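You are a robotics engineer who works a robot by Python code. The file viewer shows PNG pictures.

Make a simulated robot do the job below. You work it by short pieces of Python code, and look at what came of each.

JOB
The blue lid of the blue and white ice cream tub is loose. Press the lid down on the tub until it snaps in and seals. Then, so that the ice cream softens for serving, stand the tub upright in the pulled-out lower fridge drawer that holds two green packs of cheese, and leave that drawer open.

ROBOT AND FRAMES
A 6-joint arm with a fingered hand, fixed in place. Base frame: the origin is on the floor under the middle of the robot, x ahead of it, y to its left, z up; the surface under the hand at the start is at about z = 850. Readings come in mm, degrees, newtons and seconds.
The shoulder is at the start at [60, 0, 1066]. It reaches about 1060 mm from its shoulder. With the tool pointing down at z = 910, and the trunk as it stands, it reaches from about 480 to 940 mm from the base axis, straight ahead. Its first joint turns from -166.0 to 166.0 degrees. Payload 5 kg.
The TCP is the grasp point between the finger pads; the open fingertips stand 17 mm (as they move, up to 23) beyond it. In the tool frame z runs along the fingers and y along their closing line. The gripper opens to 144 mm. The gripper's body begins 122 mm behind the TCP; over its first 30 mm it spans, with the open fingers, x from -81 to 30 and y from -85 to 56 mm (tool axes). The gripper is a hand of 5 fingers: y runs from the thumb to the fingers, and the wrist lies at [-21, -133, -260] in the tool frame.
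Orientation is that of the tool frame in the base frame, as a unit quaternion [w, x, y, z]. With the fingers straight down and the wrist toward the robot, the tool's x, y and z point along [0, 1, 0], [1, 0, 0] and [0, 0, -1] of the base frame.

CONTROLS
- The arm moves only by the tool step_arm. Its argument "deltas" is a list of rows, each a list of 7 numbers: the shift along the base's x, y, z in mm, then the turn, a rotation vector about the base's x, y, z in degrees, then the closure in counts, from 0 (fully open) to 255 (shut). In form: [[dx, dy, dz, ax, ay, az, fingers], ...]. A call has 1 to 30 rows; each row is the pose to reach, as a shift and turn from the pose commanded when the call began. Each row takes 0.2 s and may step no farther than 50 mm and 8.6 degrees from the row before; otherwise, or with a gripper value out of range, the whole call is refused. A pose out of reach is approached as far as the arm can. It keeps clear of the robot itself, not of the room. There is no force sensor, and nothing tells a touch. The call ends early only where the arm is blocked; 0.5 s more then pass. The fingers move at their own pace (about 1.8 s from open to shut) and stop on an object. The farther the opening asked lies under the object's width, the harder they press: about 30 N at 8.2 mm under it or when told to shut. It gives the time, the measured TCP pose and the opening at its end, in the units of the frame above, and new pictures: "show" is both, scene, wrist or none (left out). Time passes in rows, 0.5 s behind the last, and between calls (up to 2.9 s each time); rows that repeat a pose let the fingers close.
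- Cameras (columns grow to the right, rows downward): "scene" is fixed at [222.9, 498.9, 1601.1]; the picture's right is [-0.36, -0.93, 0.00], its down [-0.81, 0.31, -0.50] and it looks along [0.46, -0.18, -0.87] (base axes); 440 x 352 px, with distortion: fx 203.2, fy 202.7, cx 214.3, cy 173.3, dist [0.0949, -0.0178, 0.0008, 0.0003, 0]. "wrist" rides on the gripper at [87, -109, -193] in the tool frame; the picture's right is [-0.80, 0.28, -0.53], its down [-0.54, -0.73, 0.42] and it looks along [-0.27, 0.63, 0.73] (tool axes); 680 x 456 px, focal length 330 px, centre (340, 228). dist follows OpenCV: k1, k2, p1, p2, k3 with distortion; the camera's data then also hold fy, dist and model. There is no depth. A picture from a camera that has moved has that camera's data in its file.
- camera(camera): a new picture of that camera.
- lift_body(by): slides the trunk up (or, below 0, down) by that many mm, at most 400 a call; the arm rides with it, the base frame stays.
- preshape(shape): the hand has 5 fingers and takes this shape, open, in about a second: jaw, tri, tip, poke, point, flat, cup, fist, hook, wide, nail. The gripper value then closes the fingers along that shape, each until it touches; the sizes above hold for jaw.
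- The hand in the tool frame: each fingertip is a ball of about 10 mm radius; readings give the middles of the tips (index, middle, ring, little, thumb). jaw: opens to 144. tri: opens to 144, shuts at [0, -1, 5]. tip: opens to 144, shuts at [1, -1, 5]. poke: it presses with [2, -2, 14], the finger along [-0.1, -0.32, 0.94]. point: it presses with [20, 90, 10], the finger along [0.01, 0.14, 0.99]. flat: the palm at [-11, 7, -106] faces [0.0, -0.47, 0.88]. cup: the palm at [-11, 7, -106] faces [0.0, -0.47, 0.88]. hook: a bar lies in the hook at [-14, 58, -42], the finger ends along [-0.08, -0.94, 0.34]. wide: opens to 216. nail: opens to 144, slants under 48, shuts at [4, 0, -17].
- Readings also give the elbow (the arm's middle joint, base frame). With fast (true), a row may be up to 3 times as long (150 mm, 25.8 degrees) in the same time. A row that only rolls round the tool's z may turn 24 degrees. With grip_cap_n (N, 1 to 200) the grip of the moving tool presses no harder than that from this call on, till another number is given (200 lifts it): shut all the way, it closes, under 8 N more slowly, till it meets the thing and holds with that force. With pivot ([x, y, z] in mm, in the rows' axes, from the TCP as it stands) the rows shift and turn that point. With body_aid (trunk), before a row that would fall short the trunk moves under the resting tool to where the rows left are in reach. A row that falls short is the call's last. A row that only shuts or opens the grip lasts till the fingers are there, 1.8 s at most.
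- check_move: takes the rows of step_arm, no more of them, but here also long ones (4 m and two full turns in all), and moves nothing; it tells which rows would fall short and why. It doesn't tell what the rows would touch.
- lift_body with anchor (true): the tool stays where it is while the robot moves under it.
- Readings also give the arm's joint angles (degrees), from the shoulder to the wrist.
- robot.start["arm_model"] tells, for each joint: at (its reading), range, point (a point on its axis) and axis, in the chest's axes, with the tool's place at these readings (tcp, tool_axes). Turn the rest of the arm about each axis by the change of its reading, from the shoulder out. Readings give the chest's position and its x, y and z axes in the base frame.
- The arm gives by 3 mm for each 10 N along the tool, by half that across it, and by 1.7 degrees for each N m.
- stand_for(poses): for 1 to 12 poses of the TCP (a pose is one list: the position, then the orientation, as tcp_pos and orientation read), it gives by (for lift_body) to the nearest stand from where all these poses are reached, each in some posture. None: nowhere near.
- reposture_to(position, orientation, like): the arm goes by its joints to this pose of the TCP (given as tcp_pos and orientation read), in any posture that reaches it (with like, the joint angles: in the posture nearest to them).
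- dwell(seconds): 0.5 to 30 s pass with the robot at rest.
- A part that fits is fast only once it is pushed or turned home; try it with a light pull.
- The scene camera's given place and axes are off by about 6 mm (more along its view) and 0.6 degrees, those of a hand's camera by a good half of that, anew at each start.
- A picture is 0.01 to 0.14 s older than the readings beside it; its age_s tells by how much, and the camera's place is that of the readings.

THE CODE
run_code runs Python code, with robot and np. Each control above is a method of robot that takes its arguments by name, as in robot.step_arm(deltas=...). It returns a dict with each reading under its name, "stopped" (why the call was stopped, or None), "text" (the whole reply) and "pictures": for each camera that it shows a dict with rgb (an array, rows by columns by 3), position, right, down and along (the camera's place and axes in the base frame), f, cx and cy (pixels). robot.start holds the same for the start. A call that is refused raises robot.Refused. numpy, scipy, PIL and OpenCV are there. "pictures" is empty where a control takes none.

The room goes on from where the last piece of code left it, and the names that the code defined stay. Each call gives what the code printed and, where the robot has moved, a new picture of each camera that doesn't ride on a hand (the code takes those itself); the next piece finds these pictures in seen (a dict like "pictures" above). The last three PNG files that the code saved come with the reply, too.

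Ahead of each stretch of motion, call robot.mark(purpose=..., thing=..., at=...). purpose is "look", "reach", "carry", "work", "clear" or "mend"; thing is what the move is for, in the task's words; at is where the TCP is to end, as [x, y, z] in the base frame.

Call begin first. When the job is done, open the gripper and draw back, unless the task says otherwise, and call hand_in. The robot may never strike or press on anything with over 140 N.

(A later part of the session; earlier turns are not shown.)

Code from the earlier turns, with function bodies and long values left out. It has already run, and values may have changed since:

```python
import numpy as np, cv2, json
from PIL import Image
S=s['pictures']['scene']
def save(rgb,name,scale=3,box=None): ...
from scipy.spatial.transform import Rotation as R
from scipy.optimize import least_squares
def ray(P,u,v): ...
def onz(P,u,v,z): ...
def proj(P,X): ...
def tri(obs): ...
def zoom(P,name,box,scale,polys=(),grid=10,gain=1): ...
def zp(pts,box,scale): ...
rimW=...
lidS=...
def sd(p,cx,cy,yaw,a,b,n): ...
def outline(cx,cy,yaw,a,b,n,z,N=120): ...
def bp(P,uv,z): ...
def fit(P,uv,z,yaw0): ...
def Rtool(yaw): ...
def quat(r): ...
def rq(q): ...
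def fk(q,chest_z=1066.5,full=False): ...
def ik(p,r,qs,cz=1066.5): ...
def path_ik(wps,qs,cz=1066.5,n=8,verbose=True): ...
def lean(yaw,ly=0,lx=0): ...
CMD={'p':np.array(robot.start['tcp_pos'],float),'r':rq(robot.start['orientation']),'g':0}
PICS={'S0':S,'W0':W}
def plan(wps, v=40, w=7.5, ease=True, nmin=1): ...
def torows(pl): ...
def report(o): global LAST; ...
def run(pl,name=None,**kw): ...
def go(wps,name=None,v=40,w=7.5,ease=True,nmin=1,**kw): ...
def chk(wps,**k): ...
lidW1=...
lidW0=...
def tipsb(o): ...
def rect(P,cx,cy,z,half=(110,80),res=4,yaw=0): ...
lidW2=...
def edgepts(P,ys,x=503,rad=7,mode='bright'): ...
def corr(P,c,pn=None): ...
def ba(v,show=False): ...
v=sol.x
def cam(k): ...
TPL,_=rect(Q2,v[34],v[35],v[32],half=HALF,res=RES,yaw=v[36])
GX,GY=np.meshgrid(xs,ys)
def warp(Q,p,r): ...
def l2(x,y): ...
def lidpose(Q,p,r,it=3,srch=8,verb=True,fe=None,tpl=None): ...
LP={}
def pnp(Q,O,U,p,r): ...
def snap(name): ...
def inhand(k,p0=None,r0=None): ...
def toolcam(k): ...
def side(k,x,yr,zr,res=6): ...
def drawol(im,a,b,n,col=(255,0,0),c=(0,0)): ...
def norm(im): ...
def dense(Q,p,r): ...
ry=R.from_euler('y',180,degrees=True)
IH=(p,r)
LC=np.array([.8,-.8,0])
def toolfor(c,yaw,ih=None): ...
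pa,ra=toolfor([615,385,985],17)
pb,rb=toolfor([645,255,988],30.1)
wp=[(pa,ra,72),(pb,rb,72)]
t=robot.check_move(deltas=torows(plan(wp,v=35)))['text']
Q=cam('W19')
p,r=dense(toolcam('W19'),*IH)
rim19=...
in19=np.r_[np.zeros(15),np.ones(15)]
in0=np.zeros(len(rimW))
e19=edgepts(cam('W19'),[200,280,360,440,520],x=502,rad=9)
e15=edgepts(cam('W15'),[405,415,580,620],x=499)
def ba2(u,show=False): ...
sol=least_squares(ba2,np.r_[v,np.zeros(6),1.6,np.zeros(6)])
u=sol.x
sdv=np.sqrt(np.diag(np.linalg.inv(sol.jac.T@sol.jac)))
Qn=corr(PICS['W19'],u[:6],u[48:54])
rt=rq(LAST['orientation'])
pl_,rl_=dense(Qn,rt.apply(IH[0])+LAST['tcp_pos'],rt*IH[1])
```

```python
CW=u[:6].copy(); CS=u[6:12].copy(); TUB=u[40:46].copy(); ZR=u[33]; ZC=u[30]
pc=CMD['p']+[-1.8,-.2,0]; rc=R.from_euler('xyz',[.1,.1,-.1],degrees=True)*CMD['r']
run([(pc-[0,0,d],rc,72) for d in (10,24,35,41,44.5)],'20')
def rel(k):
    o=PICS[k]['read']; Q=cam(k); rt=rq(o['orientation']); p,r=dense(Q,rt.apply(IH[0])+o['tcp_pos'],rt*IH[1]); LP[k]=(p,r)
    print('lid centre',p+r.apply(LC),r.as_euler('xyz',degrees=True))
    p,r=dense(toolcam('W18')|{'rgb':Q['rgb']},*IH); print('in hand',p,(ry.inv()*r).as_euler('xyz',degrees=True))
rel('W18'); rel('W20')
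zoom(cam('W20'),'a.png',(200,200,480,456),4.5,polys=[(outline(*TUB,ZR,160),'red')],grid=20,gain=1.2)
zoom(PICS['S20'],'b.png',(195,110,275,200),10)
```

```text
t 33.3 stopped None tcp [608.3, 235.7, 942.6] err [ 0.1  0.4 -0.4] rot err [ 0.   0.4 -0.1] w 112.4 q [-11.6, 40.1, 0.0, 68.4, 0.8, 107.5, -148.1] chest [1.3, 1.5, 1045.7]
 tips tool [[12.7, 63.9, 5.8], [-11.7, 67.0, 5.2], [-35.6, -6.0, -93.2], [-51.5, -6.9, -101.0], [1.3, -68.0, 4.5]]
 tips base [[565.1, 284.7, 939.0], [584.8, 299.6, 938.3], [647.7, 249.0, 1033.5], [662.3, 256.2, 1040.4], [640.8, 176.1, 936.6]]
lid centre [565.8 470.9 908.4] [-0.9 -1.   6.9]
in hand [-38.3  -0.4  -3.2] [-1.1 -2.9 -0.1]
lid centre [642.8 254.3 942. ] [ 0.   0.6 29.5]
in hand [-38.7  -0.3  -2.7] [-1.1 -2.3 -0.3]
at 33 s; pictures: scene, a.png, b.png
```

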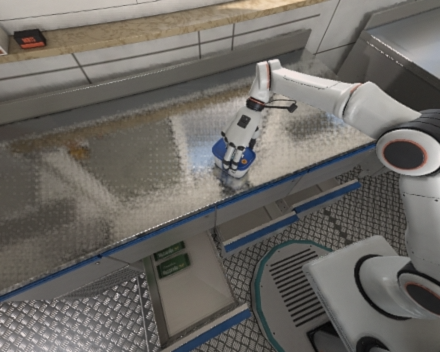

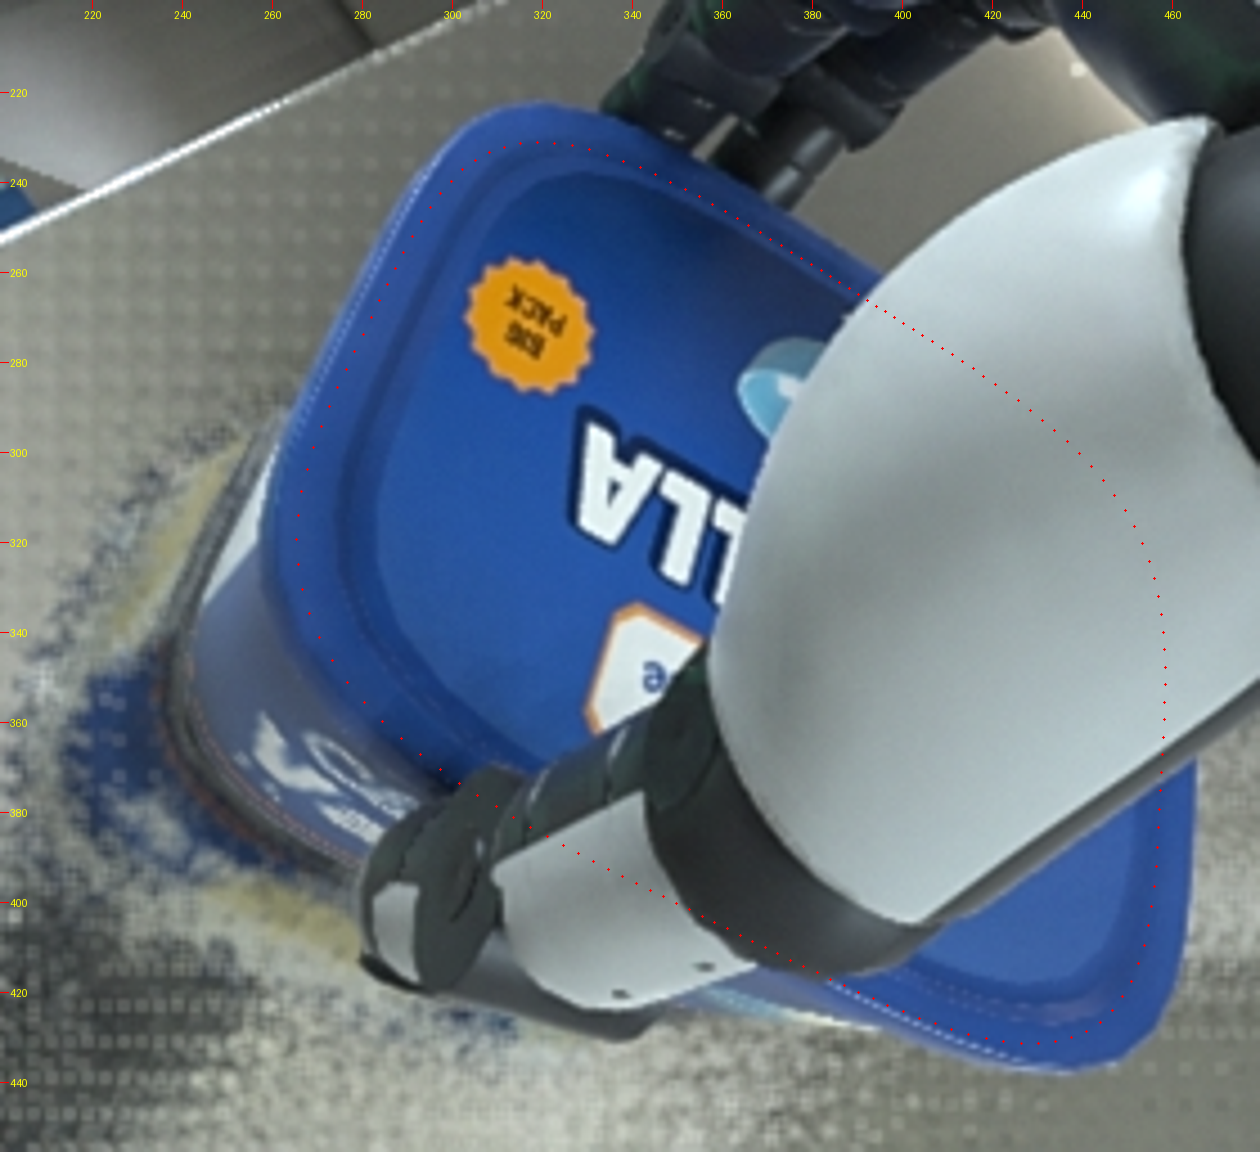

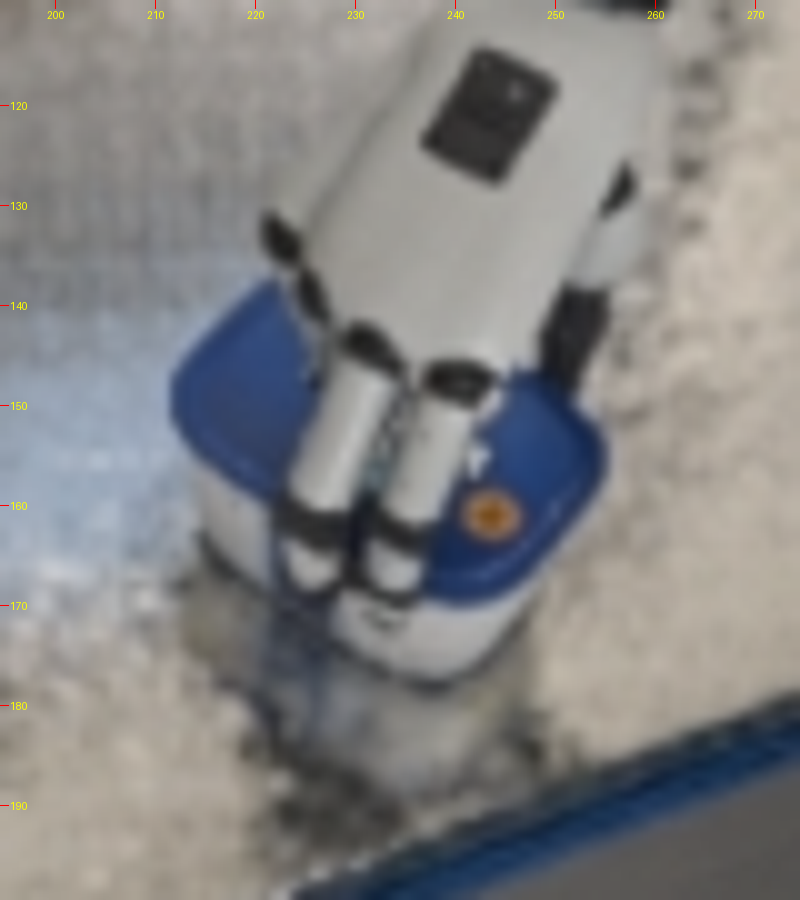

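```python
p0=CMD['p'].copy(); r0=CMD['r']; rp=lean(119.5,1.2,-.4)
ax=np.array([np.cos(np.radians(29.5)),np.sin(np.radians(29.5)),0]); ay=np.array([-ax[1],ax[0],0])
pt=np.array([642.4,254.6,966.])
run([(p0-[0,0,1.8],r0,72),(p0-[0,0,1.8],r0,22)])
robot.mark(purpose='reach',thing='blue lid (top, to press it)',at=[642,255,958])
run([(p0+[0,0,10],r0,22),(p0+[0,0,24]+4*ax,r0,30),(p0+[0,0,27]+20*ax,rp,65),(pt+[0,0,2],rp,100),(pt,rp,125)],'21')
_=inhand('W21',np.array([642,255,941.]),R.from_euler('z',29.5,degrees=True)); print(LP['W21'][0]+LP['W21'][1].apply(LC))
zoom(cam('W21'),'a.png',(170,190,450,456),4.5,polys=[(outline(*TUB,ZR,160),'red')],grid=20,gain=1.2)
zoom(PICS['S21'],'b.png',(195,110,275,200),10)
```

```text
t 35.6 stopped None tcp [607.8, 235.0, 938.1] err [-0.4 -0.3 -3.1] rot err [0.1 0.2 0.1] w 130.4 q [-11.5, 40.2, 0.0, 68.6, 1.0, 107.1, -148.2] chest [1.3, 1.5, 1045.7]
 tips tool [[11.8, 75.8, 5.5], [-12.4, 75.9, 5.1], [-35.2, -10.0, -78.2], [-51.3, -12.4, -87.8], [-0.2, -77.3, 3.9]]
 tips base [[559.4, 294.7, 934.9], [580.3, 306.9, 934.1], [647.6, 244.5, 1014.1], [663.3, 250.5, 1022.8], [646.4, 168.2, 932.5]]
t 37.1 stopped None tcp [641.7, 255.8, 962.7] err [-0.7  1.2 -3.3] rot err [-0.2  0.5  0. ] w 79.2 q [-12.7, 45.2, 0.0, 56.4, -1.6, 112.3, -146.0] chest [1.3, 1.6, 1045.7]
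 tips tool [[11.8, 48.0, 6.5], [-11.8, 48.0, 6.4], [-35.2, -10.0, -78.2], [-51.5, -12.2, -87.3], [0.4, -50.7, 4.9]]
 tips base [[607.6, 291.7, 957.0], [628.1, 303.3, 956.3], [679.7, 265.1, 1039.7], [695.2, 271.3, 1048.3], [666.2, 211.5, 957.4]]
lid [640.7 257.  940.4] rpy [-0.3 -0.2 29.6] n 11 rms 0.04
tips in lid frame [[-11.5, 46.4, 16.8], [12.0, 46.4, 16.1], [38.3, -12.7, 99.0], [54.9, -15.1, 107.5], [-0.3, -52.3, 16.7]]
lid in tool [-0.4  1.4 22.3] [-0.7 -2.   0.1]
[641.7 256.7 940.4]
at 37 s; pictures: scene, a.png, b.png
```

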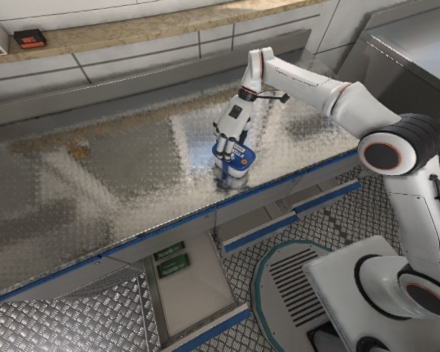

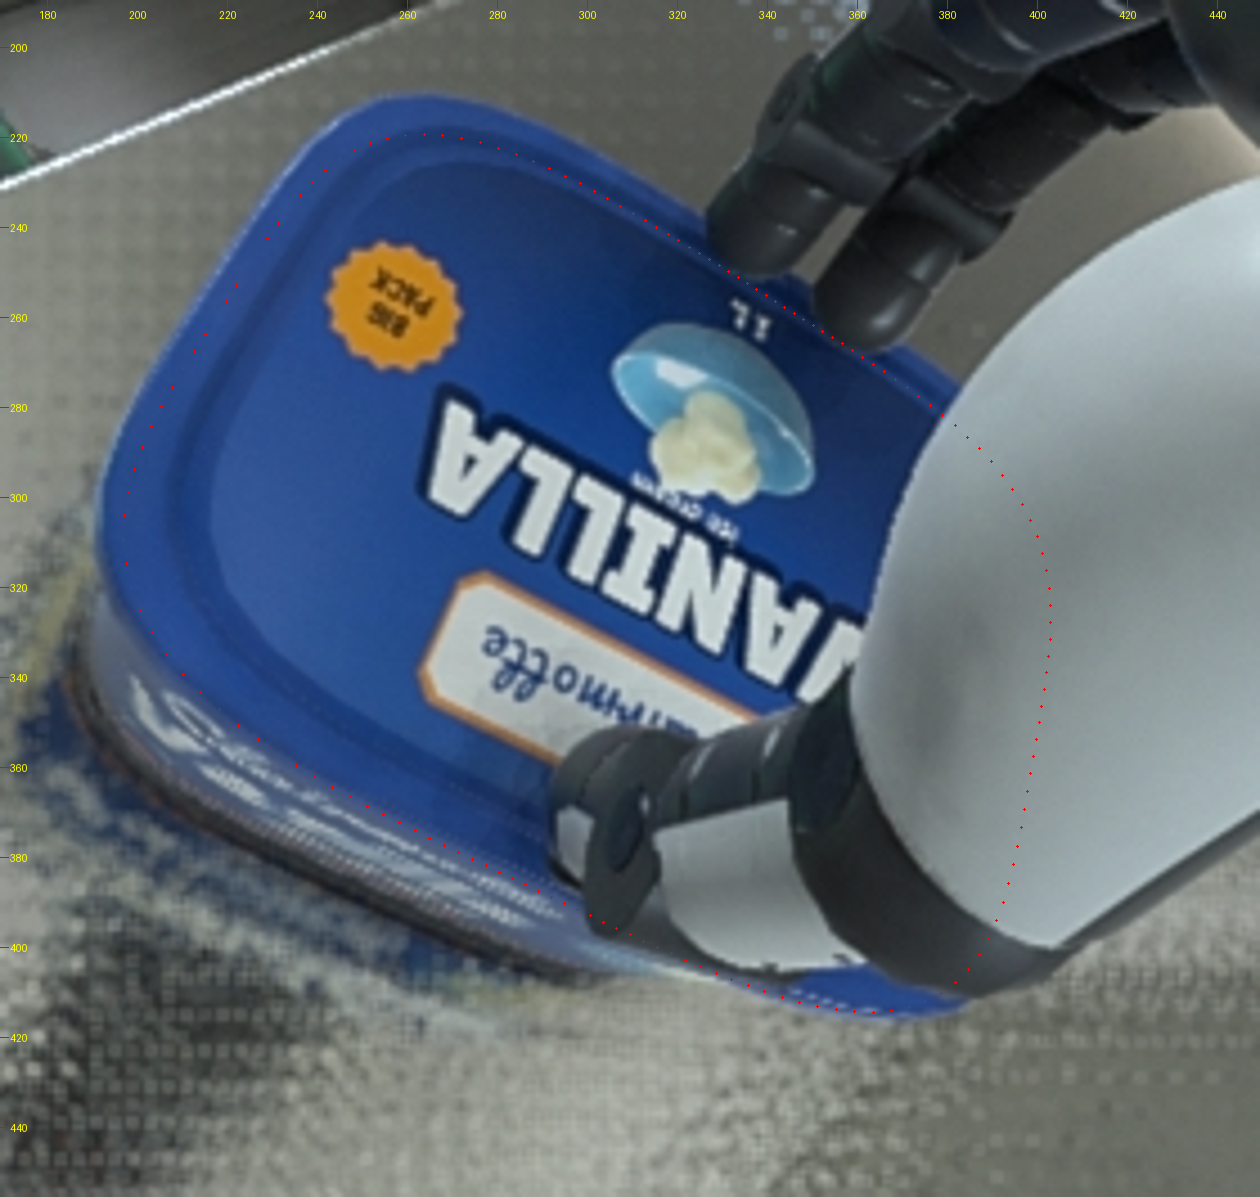

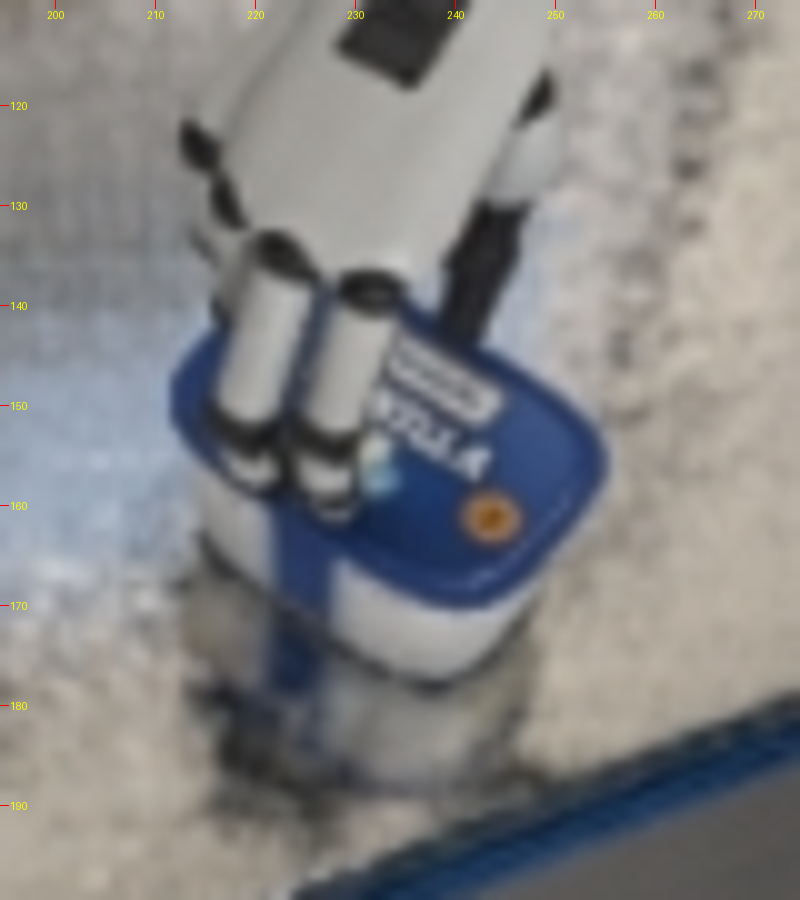

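```python
robot.mark(purpose='work',thing='blue lid (press onto the tub)',at=[642,255,953])
pp=np.array([642.4,255.,0])
run([(pp+[0,0,z],rp,125) for z in (960,954,948,943,940,940)],'22')
_=inhand('W22',*LP['W21']); print(LP['W22'][0]+LP['W22'][1].apply(LC))
zoom(cam('W22'),'a.png',(170,190,450,456),4.5,grid=20,gain=1.2)
```

```text
t 38.8 stopped None tcp [640.7, 255.7, 960.3] err [-1.7  0.7 20.3] rot err [-0.4 -0.5 -0.2] w 73.1 q [-12.9, 44.9, 0.0, 57.4, -0.8, 110.2, -145.6] chest [-0.5, 0.8, 1045.4]
 tips tool [[12.3, 46.9, 6.4], [-12.1, 46.3, 5.8], [-35.2, -10.0, -78.2], [-52.0, -12.5, -88.0], [0.3, -48.1, 4.9]]
 tips base [[606.9, 290.5, 953.9], [628.5, 301.9, 954.1], [677.3, 265.1, 1037.9], [693.3, 271.3, 1047.4], [663.9, 213.6, 955.6]]
lid [641.8 254.7 941.6] rpy [-0.4 -0.2 29.5] n 11 rms 0.07
tips in lid frame [[-12.7, 48.2, 12.8], [11.7, 47.6, 12.8], [36.5, -9.1, 96.1], [53.5, -11.7, 105.5], [-0.9, -46.8, 13.7]]
lid in tool [-0.8 -1.3 18.7] [-0.2 -1.3  0.1]
[642.9 254.4 941.6]
at 39 s; pictures: scene, a.png
```

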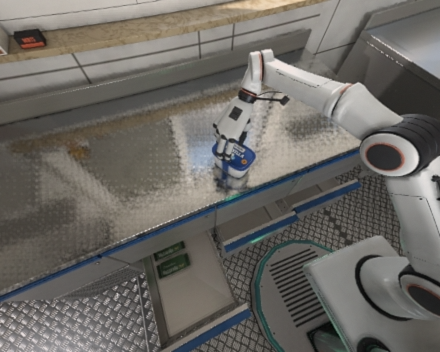

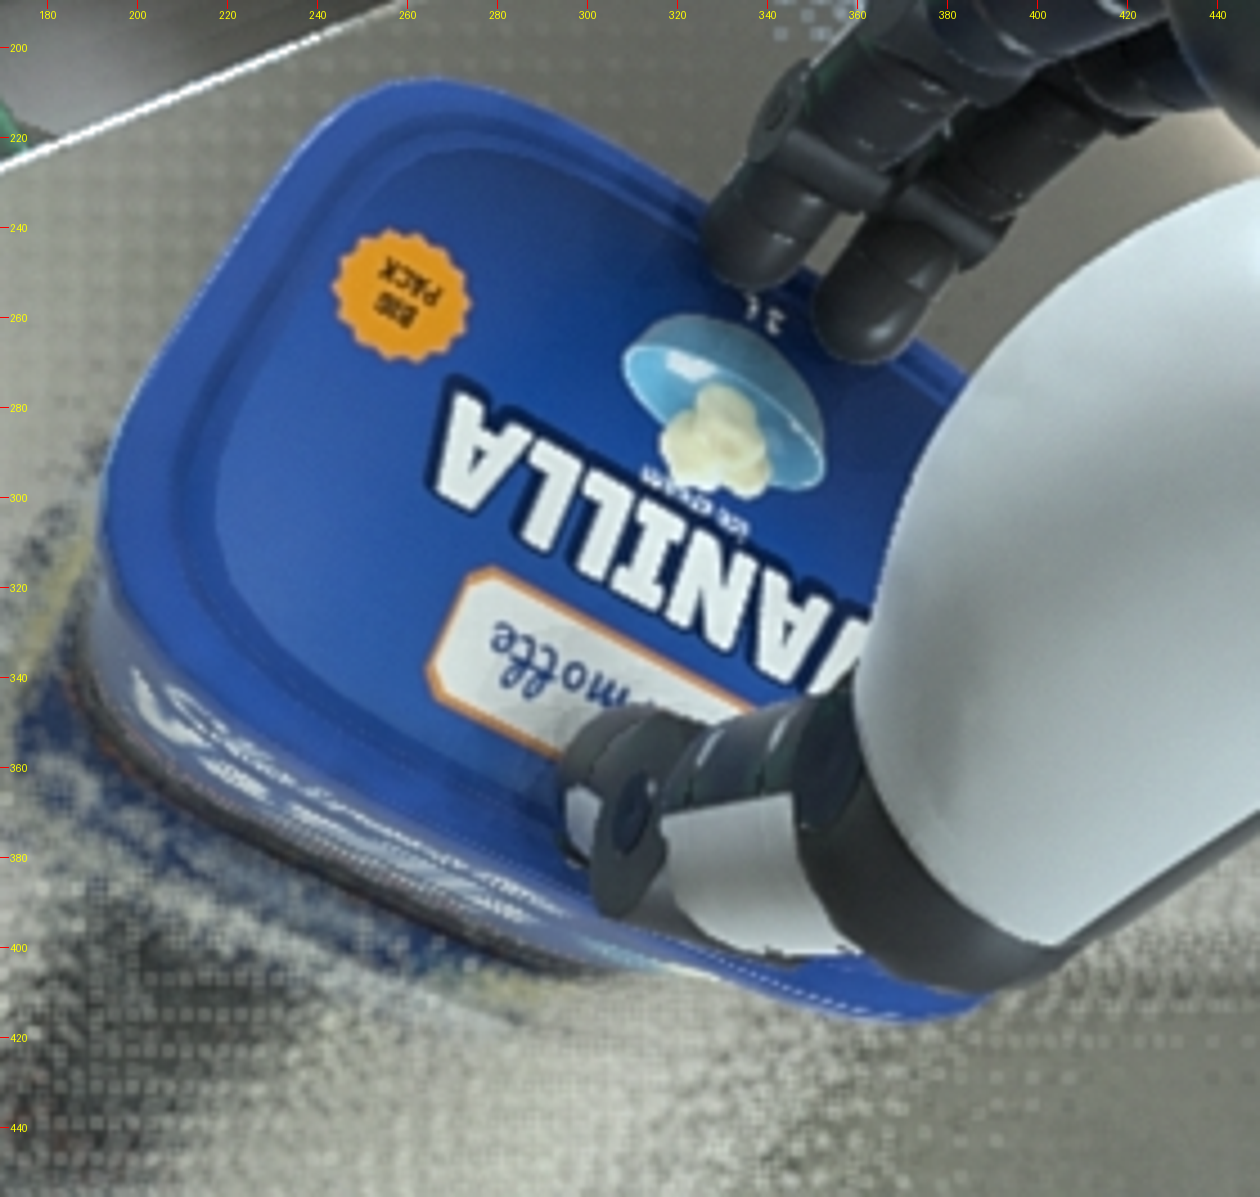

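```python
def wallview(k,y=-52,res=5):
    p,r=LP[k]; Q=cam(k); X,Z=np.meshgrid(np.arange(-80,30,1/res),np.arange(5,-105,-1/res))
    uv=proj(Q,r.apply(np.stack([X.ravel(),np.full(X.size,y)-Z.ravel()*.06,Z.ravel()],1))+p).astype(np.float32).reshape(*X.shape,2)
    return cv2.remap(np.asarray(Q['rgb']).astype(np.uint8),uv[...,0],uv[...,1],cv2.INTER_CUBIC)
Image.fromarray(np.hstack([wallview('W21'),wallview('W22')])).save('a.png')
def shift(A,B,box):
    a=cv2.cvtColor(np.asarray(A['rgb']).astype(np.uint8),cv2.COLOR_RGB2GRAY).astype(np.float32); b=cv2.cvtColor(np.asarray(B['rgb']).astype(np.uint8),cv2.COLOR_RGB2GRAY).astype(np.float32)
    m=np.zeros(a.shape,np.uint8); m[box[1]:box[3],box[0]:box[2]]=255
    cc,M=cv2.findTransformECC(a,b,np.eye(2,3,dtype=np.float32),cv2.MOTION_TRANSLATION,(3,100,1e-6),m,3); return np.round(M[:,2].astype(float),2).tolist(),round(cc,3)
for nm,box in (('star',(238,156,250,167)),('lid right',(246,148,259,166)),('lid left',(208,144,216,156)),('tub foot',(228,173,244,182)),('counter',(130,220,180,245))):
    print(nm,'20->21',shift(PICS['S20'],PICS['S21'],box),'21->22',shift(PICS['S21'],PICS['S22'],box))
print('1 mm down =',np.round(proj(cam('S21'),[600,230,940])-proj(cam('S21'),[600,230,941]),3).tolist())
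# camera shift in the lid frame against shift of the tub's print
for k in('W21','W22'):
    p,r=LP[k]; print(k,r.inv().apply(cam(k)['position']-p))
for nm,box in (('print',(200,342,216,356)),('print2',(212,354,236,368)),('print3',(262,380,290,396)),('foot',(188,350,215,372)),('edge',(175,205,230,232))): print(nm,shift(PICS['W21'],PICS['W22'],box))
```

```text
star 20->21 ([0.48, -0.17], 0.527) 21->22 ([-0.01, -0.02], 1.0)
lid right 20->21 ([-0.51, 1.7], 0.912) 21->22 ([-0.01, 0.03], 1.0)
lid left 20->21 ([0.31, 0.29], 0.993) 21->22 ([0.19, -0.33], 0.995)
tub foot 20->21 ([-0.15, 0.84], 0.922) 21->22 ([0.02, 0.02], 0.999)
counter 20->21 ([-0.02, 0.02], 1.0) 21->22 ([-0.01, -0.0], 1.0)
1 mm down = [[-0.032, 0.142]]
W21 [ -82.5 -111.1  217.1]
W22 [ -84.5 -108.7  212.8]
print ([0.62, -0.79], 0.919)
print2 ([1.2, -0.79], 0.992)
print3 ([1.27, -0.72], 0.985)
foot ([-0.01, -1.88], 0.984)
Traceback (most recent call last):
  File "code39", line 16, in <module>
    for nm,box in (('print',(200,342,216,356)),('print2',(212,354,236,368)),('print3',(262,380,290,396)),('foot',(188,350,215,372)),('edge',(175,205,230,232))): print(nm,shift(PICS['W21'],PICS['W22'],box))
                                                                                                                                                                          ~~~~~^^^^^^^^^^^^^^^^^^^^^^^^^^^^^
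  File "code39", line 9, in shift
    cc,M=cv2.findTransformECC(a,b,np.eye(2,3,dtype=np.float32),cv2.MOTION_TRANSLATION,(3,100,1e-6),m,3); return np.round(M[:,2].astype(float),2).tolist(),round(cc,3)
         ~~~~~~~~~~~~~~~~~~~~^^^^^^^^^^^^^^^^^^^^^^^^^^^^^^^^^^^^^^^^^^^^^^^^^^^^^^^^^^^^^^^^^^^^^^^^^^
cv2.error: OpenCV(4.12.0) /io/opencv/modules/video/src/ecc.cpp:589: error: (-7:Iterations do not converge) The algorithm stopped before its convergence. The correlation is going to be minimized. Images may be uncorrelated or non-overlapped in function 'findTransformECC'
at 39 s; pictures: a.png
```

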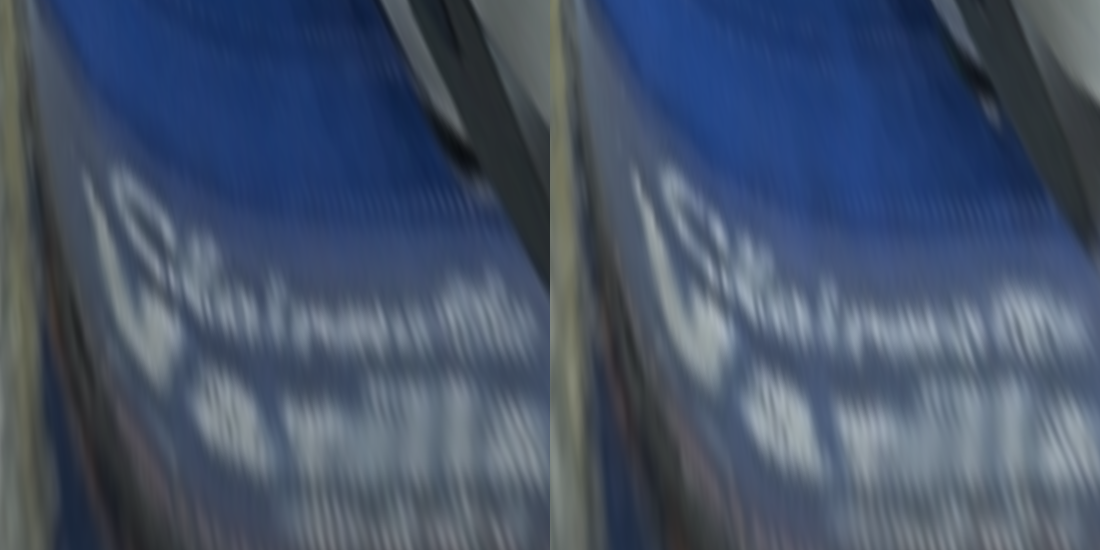

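```python
def onx(Q,u_,v_,x):
    d=ray(Q,u_,v_); return Q['position']+d*(x-Q['position'][0])/d[0]
Qt=toolcam('W17')
for nm,px,xx in (('thumb IP',(287,897),10),('thumb MCP',(480,785),13),('index DIP',(478,138),20),('index PIP',(573,45),21)):
    print(nm,[onx(Qt,*zp([px],(230,170),4)[0],x) for x in (xx-2,xx,xx+2)])
# lid height over the rim in the fixed scene camera
def starc(P,box):
    a=np.asarray(P['rgb']).astype(float)[box[1]:box[3],box[0]:box[2]]; w=np.clip(a[...,0]-a[...,2]-10,0,None); yy,xx=np.mgrid[box[1]:box[3],box[0]:box[2]]
    return np.array([(w*xx).sum(),(w*yy).sum()])/w.sum()
for k in('S20','S21','S22'): print(k,np.round(starc(PICS[k],(238,156,249,167)),2).tolist())
a=TPL.astype(float); w=np.clip(a[...,0]-a[...,2]-60,0,None)*(GX<-40); st=np.array([(w*GX).sum()/w.sum(),(w*GY).sum()/w.sum(),0]); print('star',st)
print('on counter',np.round(starc(S,(149,185,160,196)),2).tolist(),np.round(proj(cam('S0'),R.from_euler('z',u[36],degrees=True).apply(st)+[u[34],u[35],u[32]]),2).tolist())
for z in (938,941,944,947): print(z,np.round(proj(cam('S0'),R.from_euler('z',TUB[2],degrees=True).apply(st-LC)+[TUB[0],TUB[1],z]),2).tolist())
zoom(cam('S0'),'a.png',(205,130,262,185),14,polys=[(outline(*TUB,ZR,100),'red')])
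zoom(cam('S22'),'b.png',(205,130,262,185),14,polys=[(outline(*TUB[:3],86.6,60,3.8,941,100),'red'),(outline(*TUB[:3],86.6,60,3.8,932,100),'yellow')])
```

```text
thumb IP [array([  8. , -69.2, -15.8]), array([ 10. , -70.2, -20.2]), array([ 12. , -71.1, -24.7])]
thumb MCP [array([ 11. , -60.5, -62. ]), array([ 13. , -61.7, -65.4]), array([ 15. , -63. , -68.8])]
index DIP [array([18. , 76.3, -6.6]), array([ 20. ,  71. , -11.9]), array([ 22. ,  65.8, -17.3])]
index PIP [array([ 19. ,  79. , -38.8]), array([ 21. ,  73.6, -43.2]), array([ 23. ,  68.2, -47.7])]
S20 [243.68, 161.11]
S21 [243.68, 161.35]
S22 [243.65, 161.34]
star [-58.8   9.4   0. ]
on counter [154.51, 190.95] [[154.54, 190.71]]
938 [[244.06, 161.73]]
941 [[244.16, 161.31]]
944 [[244.26, 160.89]]
947 [[244.36, 160.46]]
at 39 s; pictures: a.png, b.png
```

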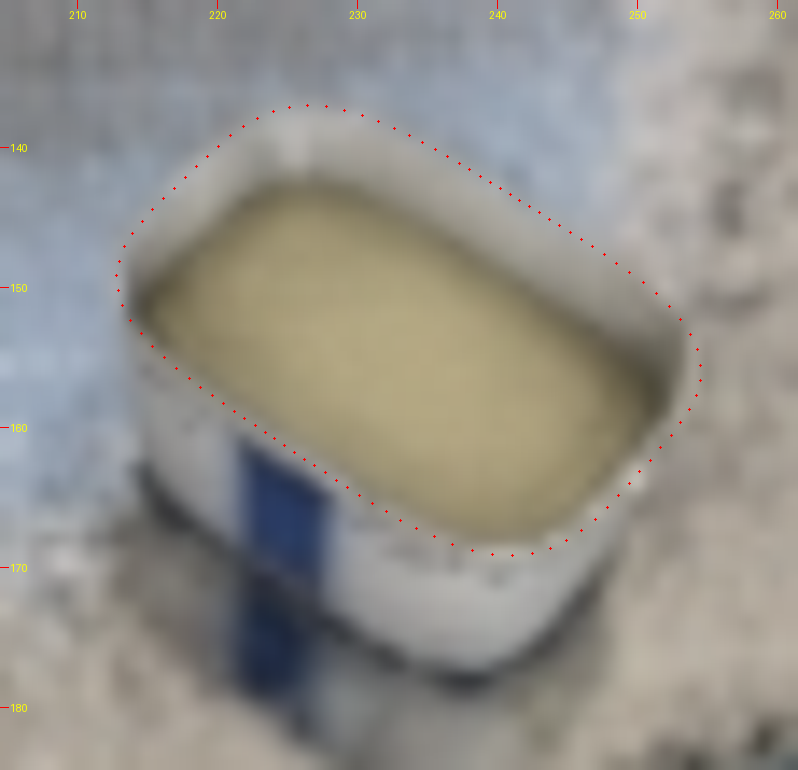

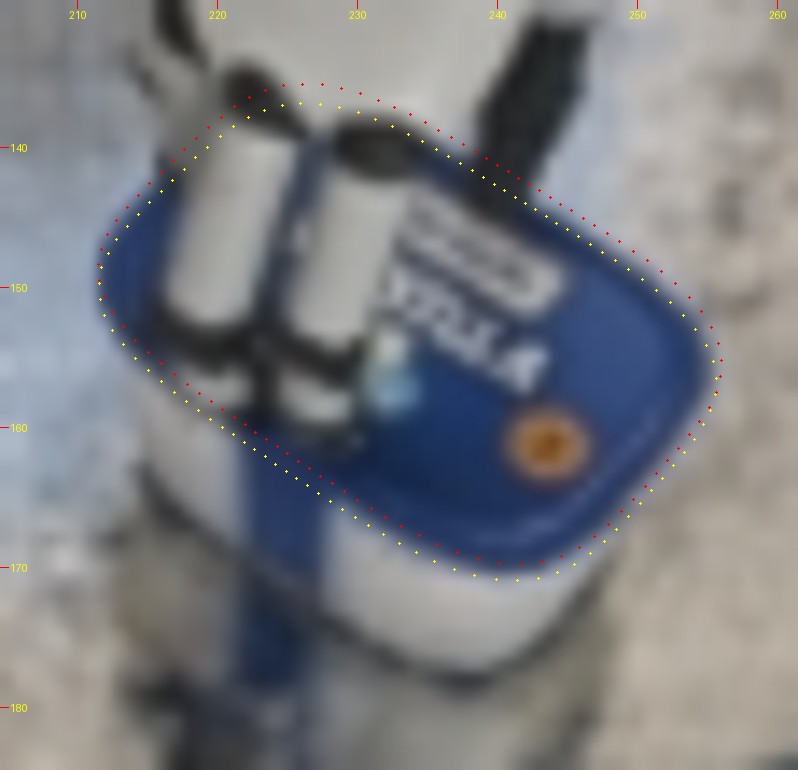

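```python
robot.mark(purpose='reach',thing='blue lid (to try its hold)',at=[642,255,939])
run([(pp+[0,0,z],rp,g) for z,g in ((952,125),(965,120),(971,92),(973,64),(973,36),(971,12),(960,8),(948,10),(942,18))],'23')
robot.mark(purpose='work',thing='blue lid (light test pull)',at=[642,255,946])
print('star',np.round(starc(PICS['S23'],(238,156,249,167)),2).tolist())
_=inhand('W23',*LP['W22']); print(LP['W23'][0]+LP['W23'][1].apply(LC))
zoom(cam('W23'),'a.png',(170,190,450,456),4.5,grid=20,gain=1.2)
```

```text
t 41.5 stopped None tcp [640.9, 254.6, 940.4] err [-1.5 -0.4 -1.6] rot err [-0.2  0.4 -0.1] w 135.8 q [-12.6, 45.8, 0.0, 58.5, 0.1, 109.1, -146.1] chest [1.9, 1.6, 1046.6]
 tips tool [[12.5, 72.2, 8.0], [-12.3, 77.0, 5.9], [-35.2, -10.0, -78.2], [-50.9, -11.5, -88.0], [-1.8, -78.5, 4.0]]
 tips base [[594.3, 311.3, 933.3], [613.6, 327.7, 934.7], [678.7, 263.8, 1017.5], [693.4, 270.3, 1026.8], [680.9, 187.1, 935.8]]
star [243.84, 161.21]
lid [641.9 254.6 941.3] rpy [-0.4 -0.3 29.4] n 11 rms 0.03
tips in lid frame [[-13.7, 72.8, -7.3], [11.2, 77.6, -6.0], [37.0, -10.6, 76.0], [53.0, -12.2, 85.2], [0.9, -77.9, -6.1]]
lid in tool [-0.8 -0.5 -0.9] [-0.8 -1.9 -0. ]
[643.  254.3 941.3]
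at 41 s; pictures: scene, a.png
```

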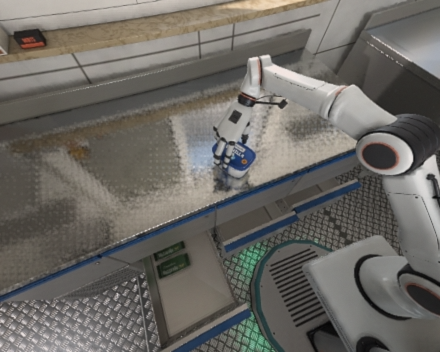

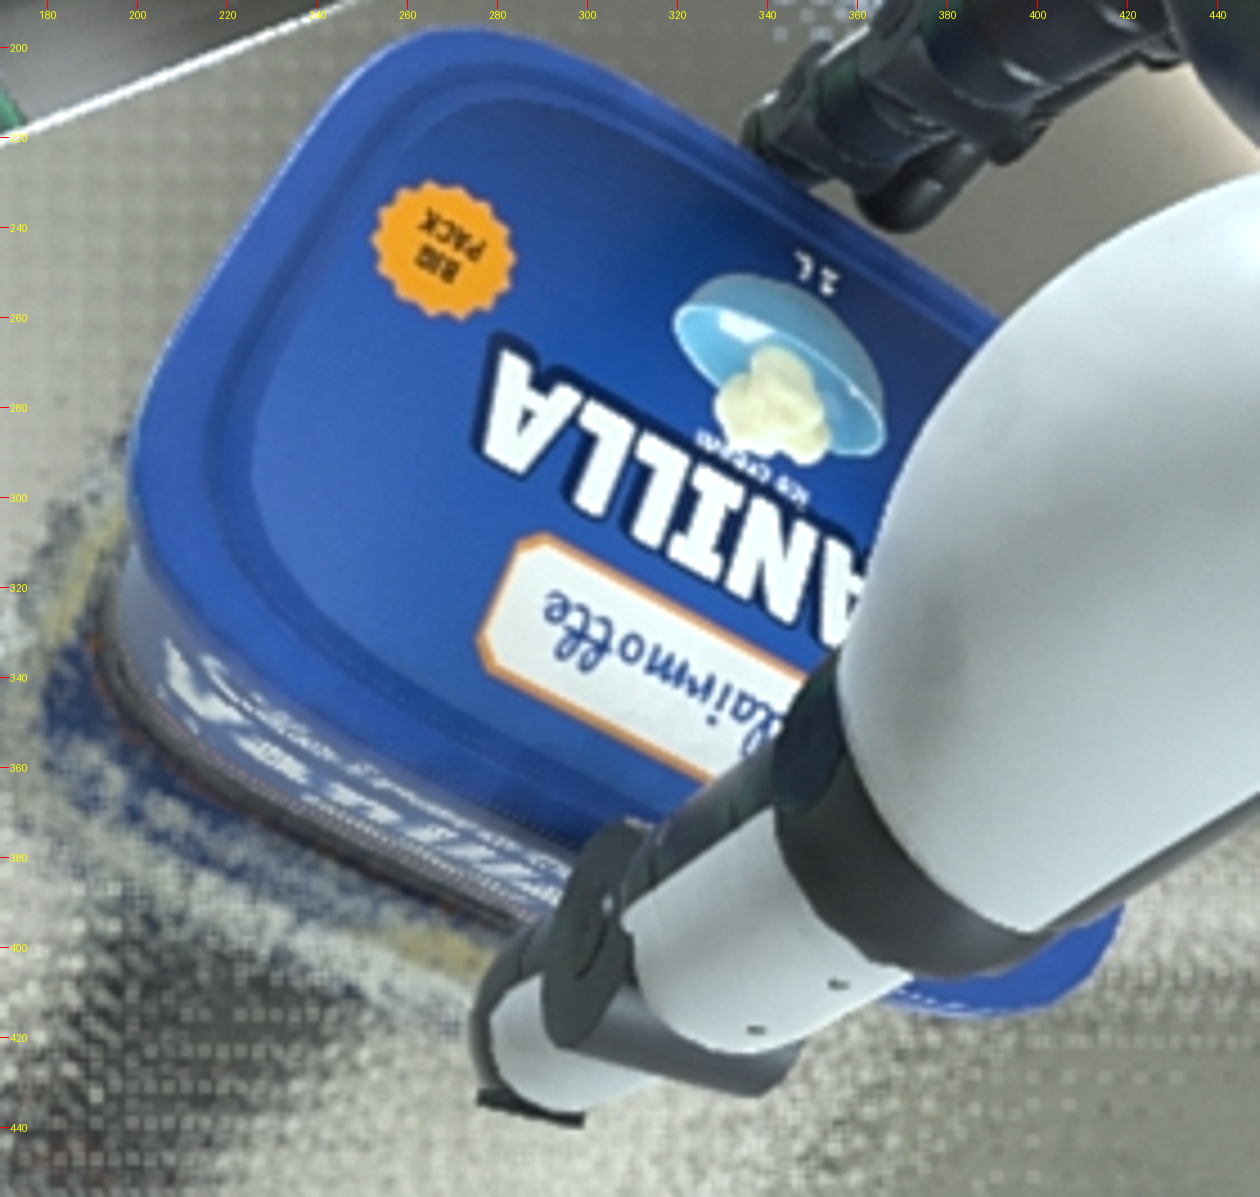

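```python
run([(pp+[0,0,942],rp,70),(pp+[0,0,942],rp,70)],'24',grip_cap_n=20)
run([(pp+[0,0,z],rp,70) for z in (945,948,951)],'25')
for k in('24','25'):
    _=inhand('W'+k,*LP['W23']); print(LP['W'+k][0]+LP['W'+k][1].apply(LC))
for nm,box in (('star',(238,156,250,167)),('tub foot',(228,173,244,182))): print(nm,shift(PICS['S24'],PICS['S25'],box))
for nm,box in (('star',(250,228,290,265)),('print',(204,330,222,350)),('print2',(222,350,246,368)),('foot',(188,325,215,365))):
    try: print(nm,shift(PICS['W24'],PICS['W25'],box))
    except Exception as e: print(nm,'no match')
save(np.hstack([np.asarray(PICS[k]['rgb'])[270:430,170:330] for k in('W24','W25')]),'a.png',5)
save(np.hstack([np.asarray(PICS[k]['rgb'])[130:195,205:265] for k in('S24','S25')]),'b.png',12)
```

```text
t 43.0 stopped None tcp [641.3, 254.3, 939.9] err [-1.1 -0.7 -2.1] rot err [-0.2  0.4 -0.1] w 116.6 q [-12.6, 45.8, 0.0, 58.5, 0.1, 109.0, -146.1] chest [2.1, 1.5, 1046.6]
 tips tool [[12.2, 66.7, 5.5], [-11.9, 66.8, 4.7], [-34.9, -10.5, -88.9], [-50.5, -9.8, -96.8], [0.7, -67.4, 4.1]]
 tips base [[597.7, 306.4, 935.3], [618.7, 318.3, 935.4], [679.4, 263.0, 1027.7], [692.9, 271.3, 1035.1], [673.7, 195.2, 935.3]]
t 44.1 stopped None tcp [640.5, 256.4, 948.6] err [-1.9  1.4 -2.4] rot err [-0.2  0.4 -0.1] w 116.9 q [-12.7, 45.3, 0.0, 58.1, -0.3, 110.0, -146.0] chest [2.3, 1.7, 1046.5]
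 tips tool [[12.2, 66.7, 5.5], [-11.9, 66.8, 4.7], [-34.8, -5.6, -93.2], [-51.7, -8.0, -100.2], [0.7, -67.0, 5.3]]
 tips base [[596.9, 308.5, 944.0], [617.9, 320.4, 944.1], [676.2, 269.3, 1040.7], [692.3, 275.6, 1047.2], [672.7, 197.7, 942.8]]
lid [641.7 255.  941.7] rpy [-0.3 -0.3 29.3] n 12 rms 0.03
tips in lid frame [[-13.2, 66.3, -6.0], [10.9, 66.4, -6.1], [37.3, -12.0, 85.7], [53.1, -11.3, 93.1], [-1.3, -67.8, -6.8]]
lid in tool [-0.6  0.5 -1.8] [-0.7 -2.  -0.2]
[642.7 254.7 941.7]
lid [639.8 256.8 950.2] rpy [-0.4 -0.6 29.5] n 12 rms 0.06
tips in lid frame [[-11.8, 66.1, -5.6], [12.3, 66.2, -5.8], [38.9, -7.7, 90.1], [56.1, -10.2, 96.3], [-0.6, -67.6, -7.8]]
lid in tool [ 0.5  0.7 -1.6] [-0.8 -2.3  0.1]
[640.8 256.5 950.2]
star ([-0.2, -1.02], 0.94)
tub foot ([-0.27, -0.43], 0.993)
star ([-0.55, 0.63], 0.997)
print ([0.33, 0.9], 0.984)
print2 ([0.27, 0.44], 0.989)
foot ([0.92, 2.51], 0.861)
at 44 s; pictures: scene, a.png, b.png
```

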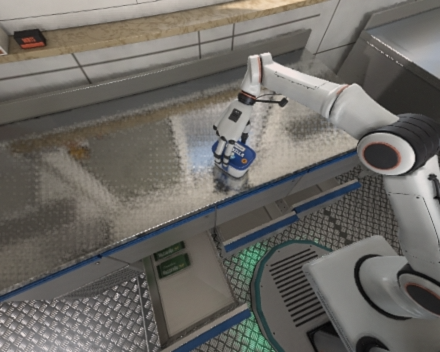

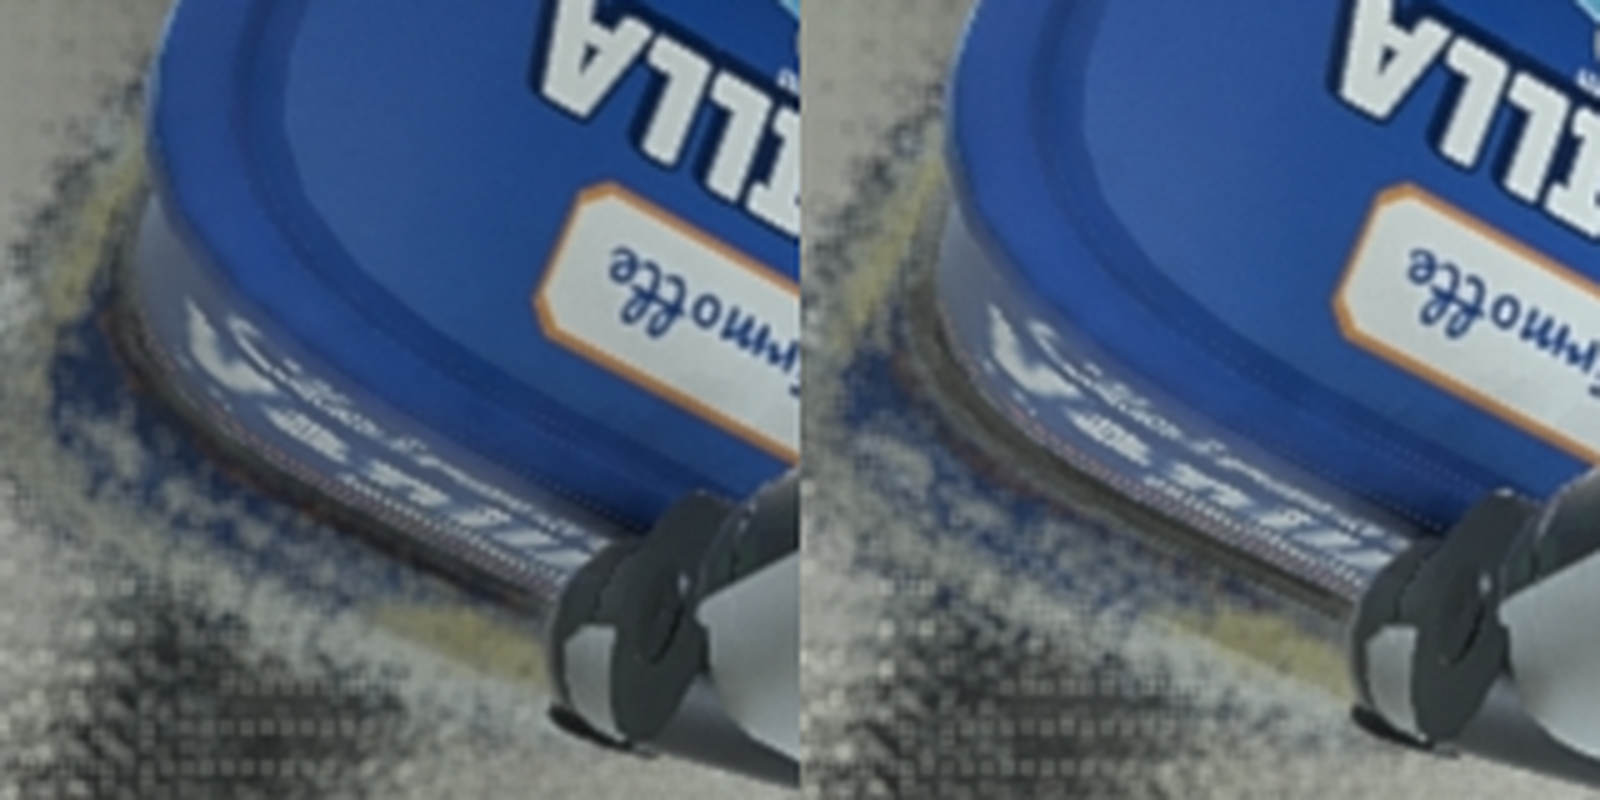

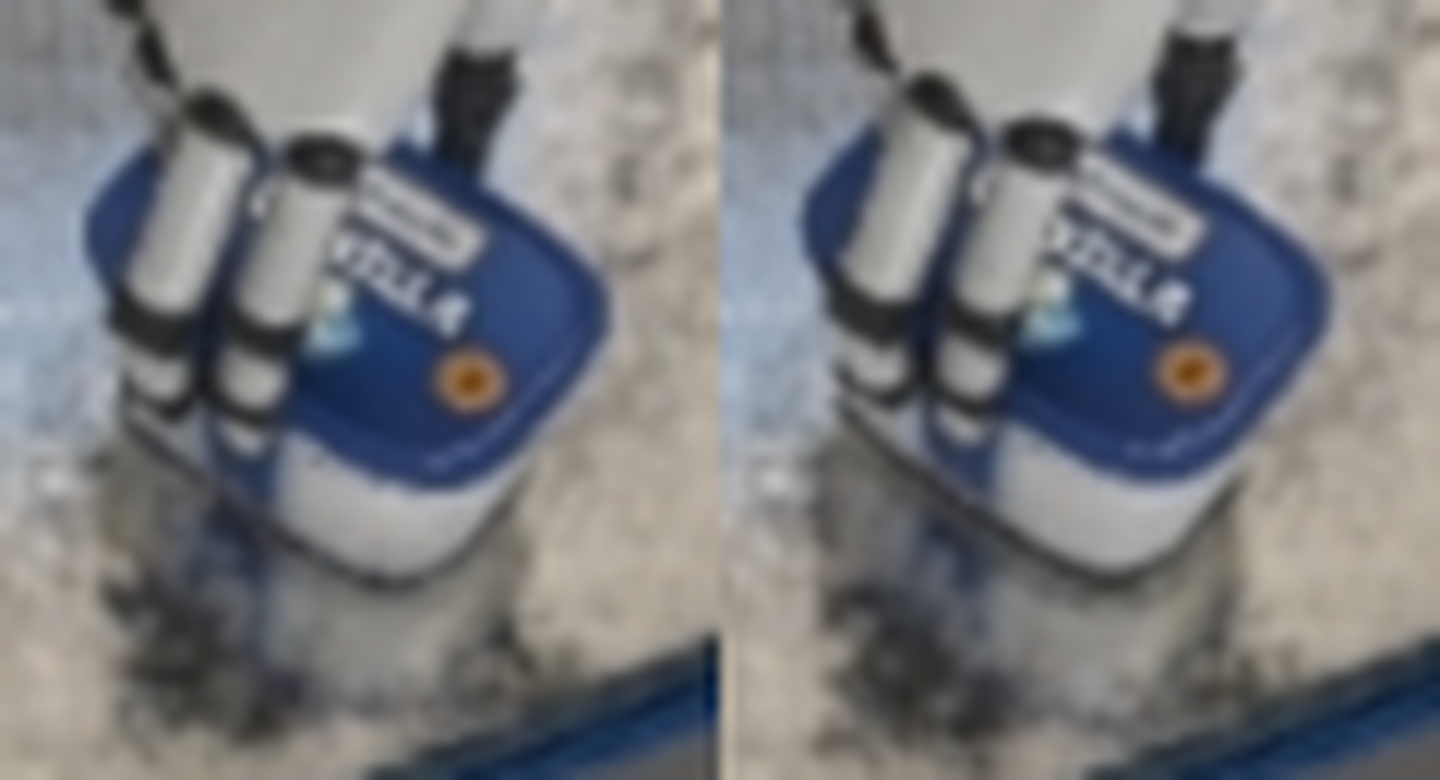

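```python
zoom(PICS['W19'],'a.png',(90,60,330,290),5,grid=20,gain=1.5)
zoom(PICS['W16'],'b.png',(0,60,300,456),3.2,grid=20,gain=1.7)
zoom(PICS['W25'],'c.png',(0,0,340,260),4,grid=20,gain=1.5)
```

```text
at 44 s; pictures: a.png, b.png, c.png
```

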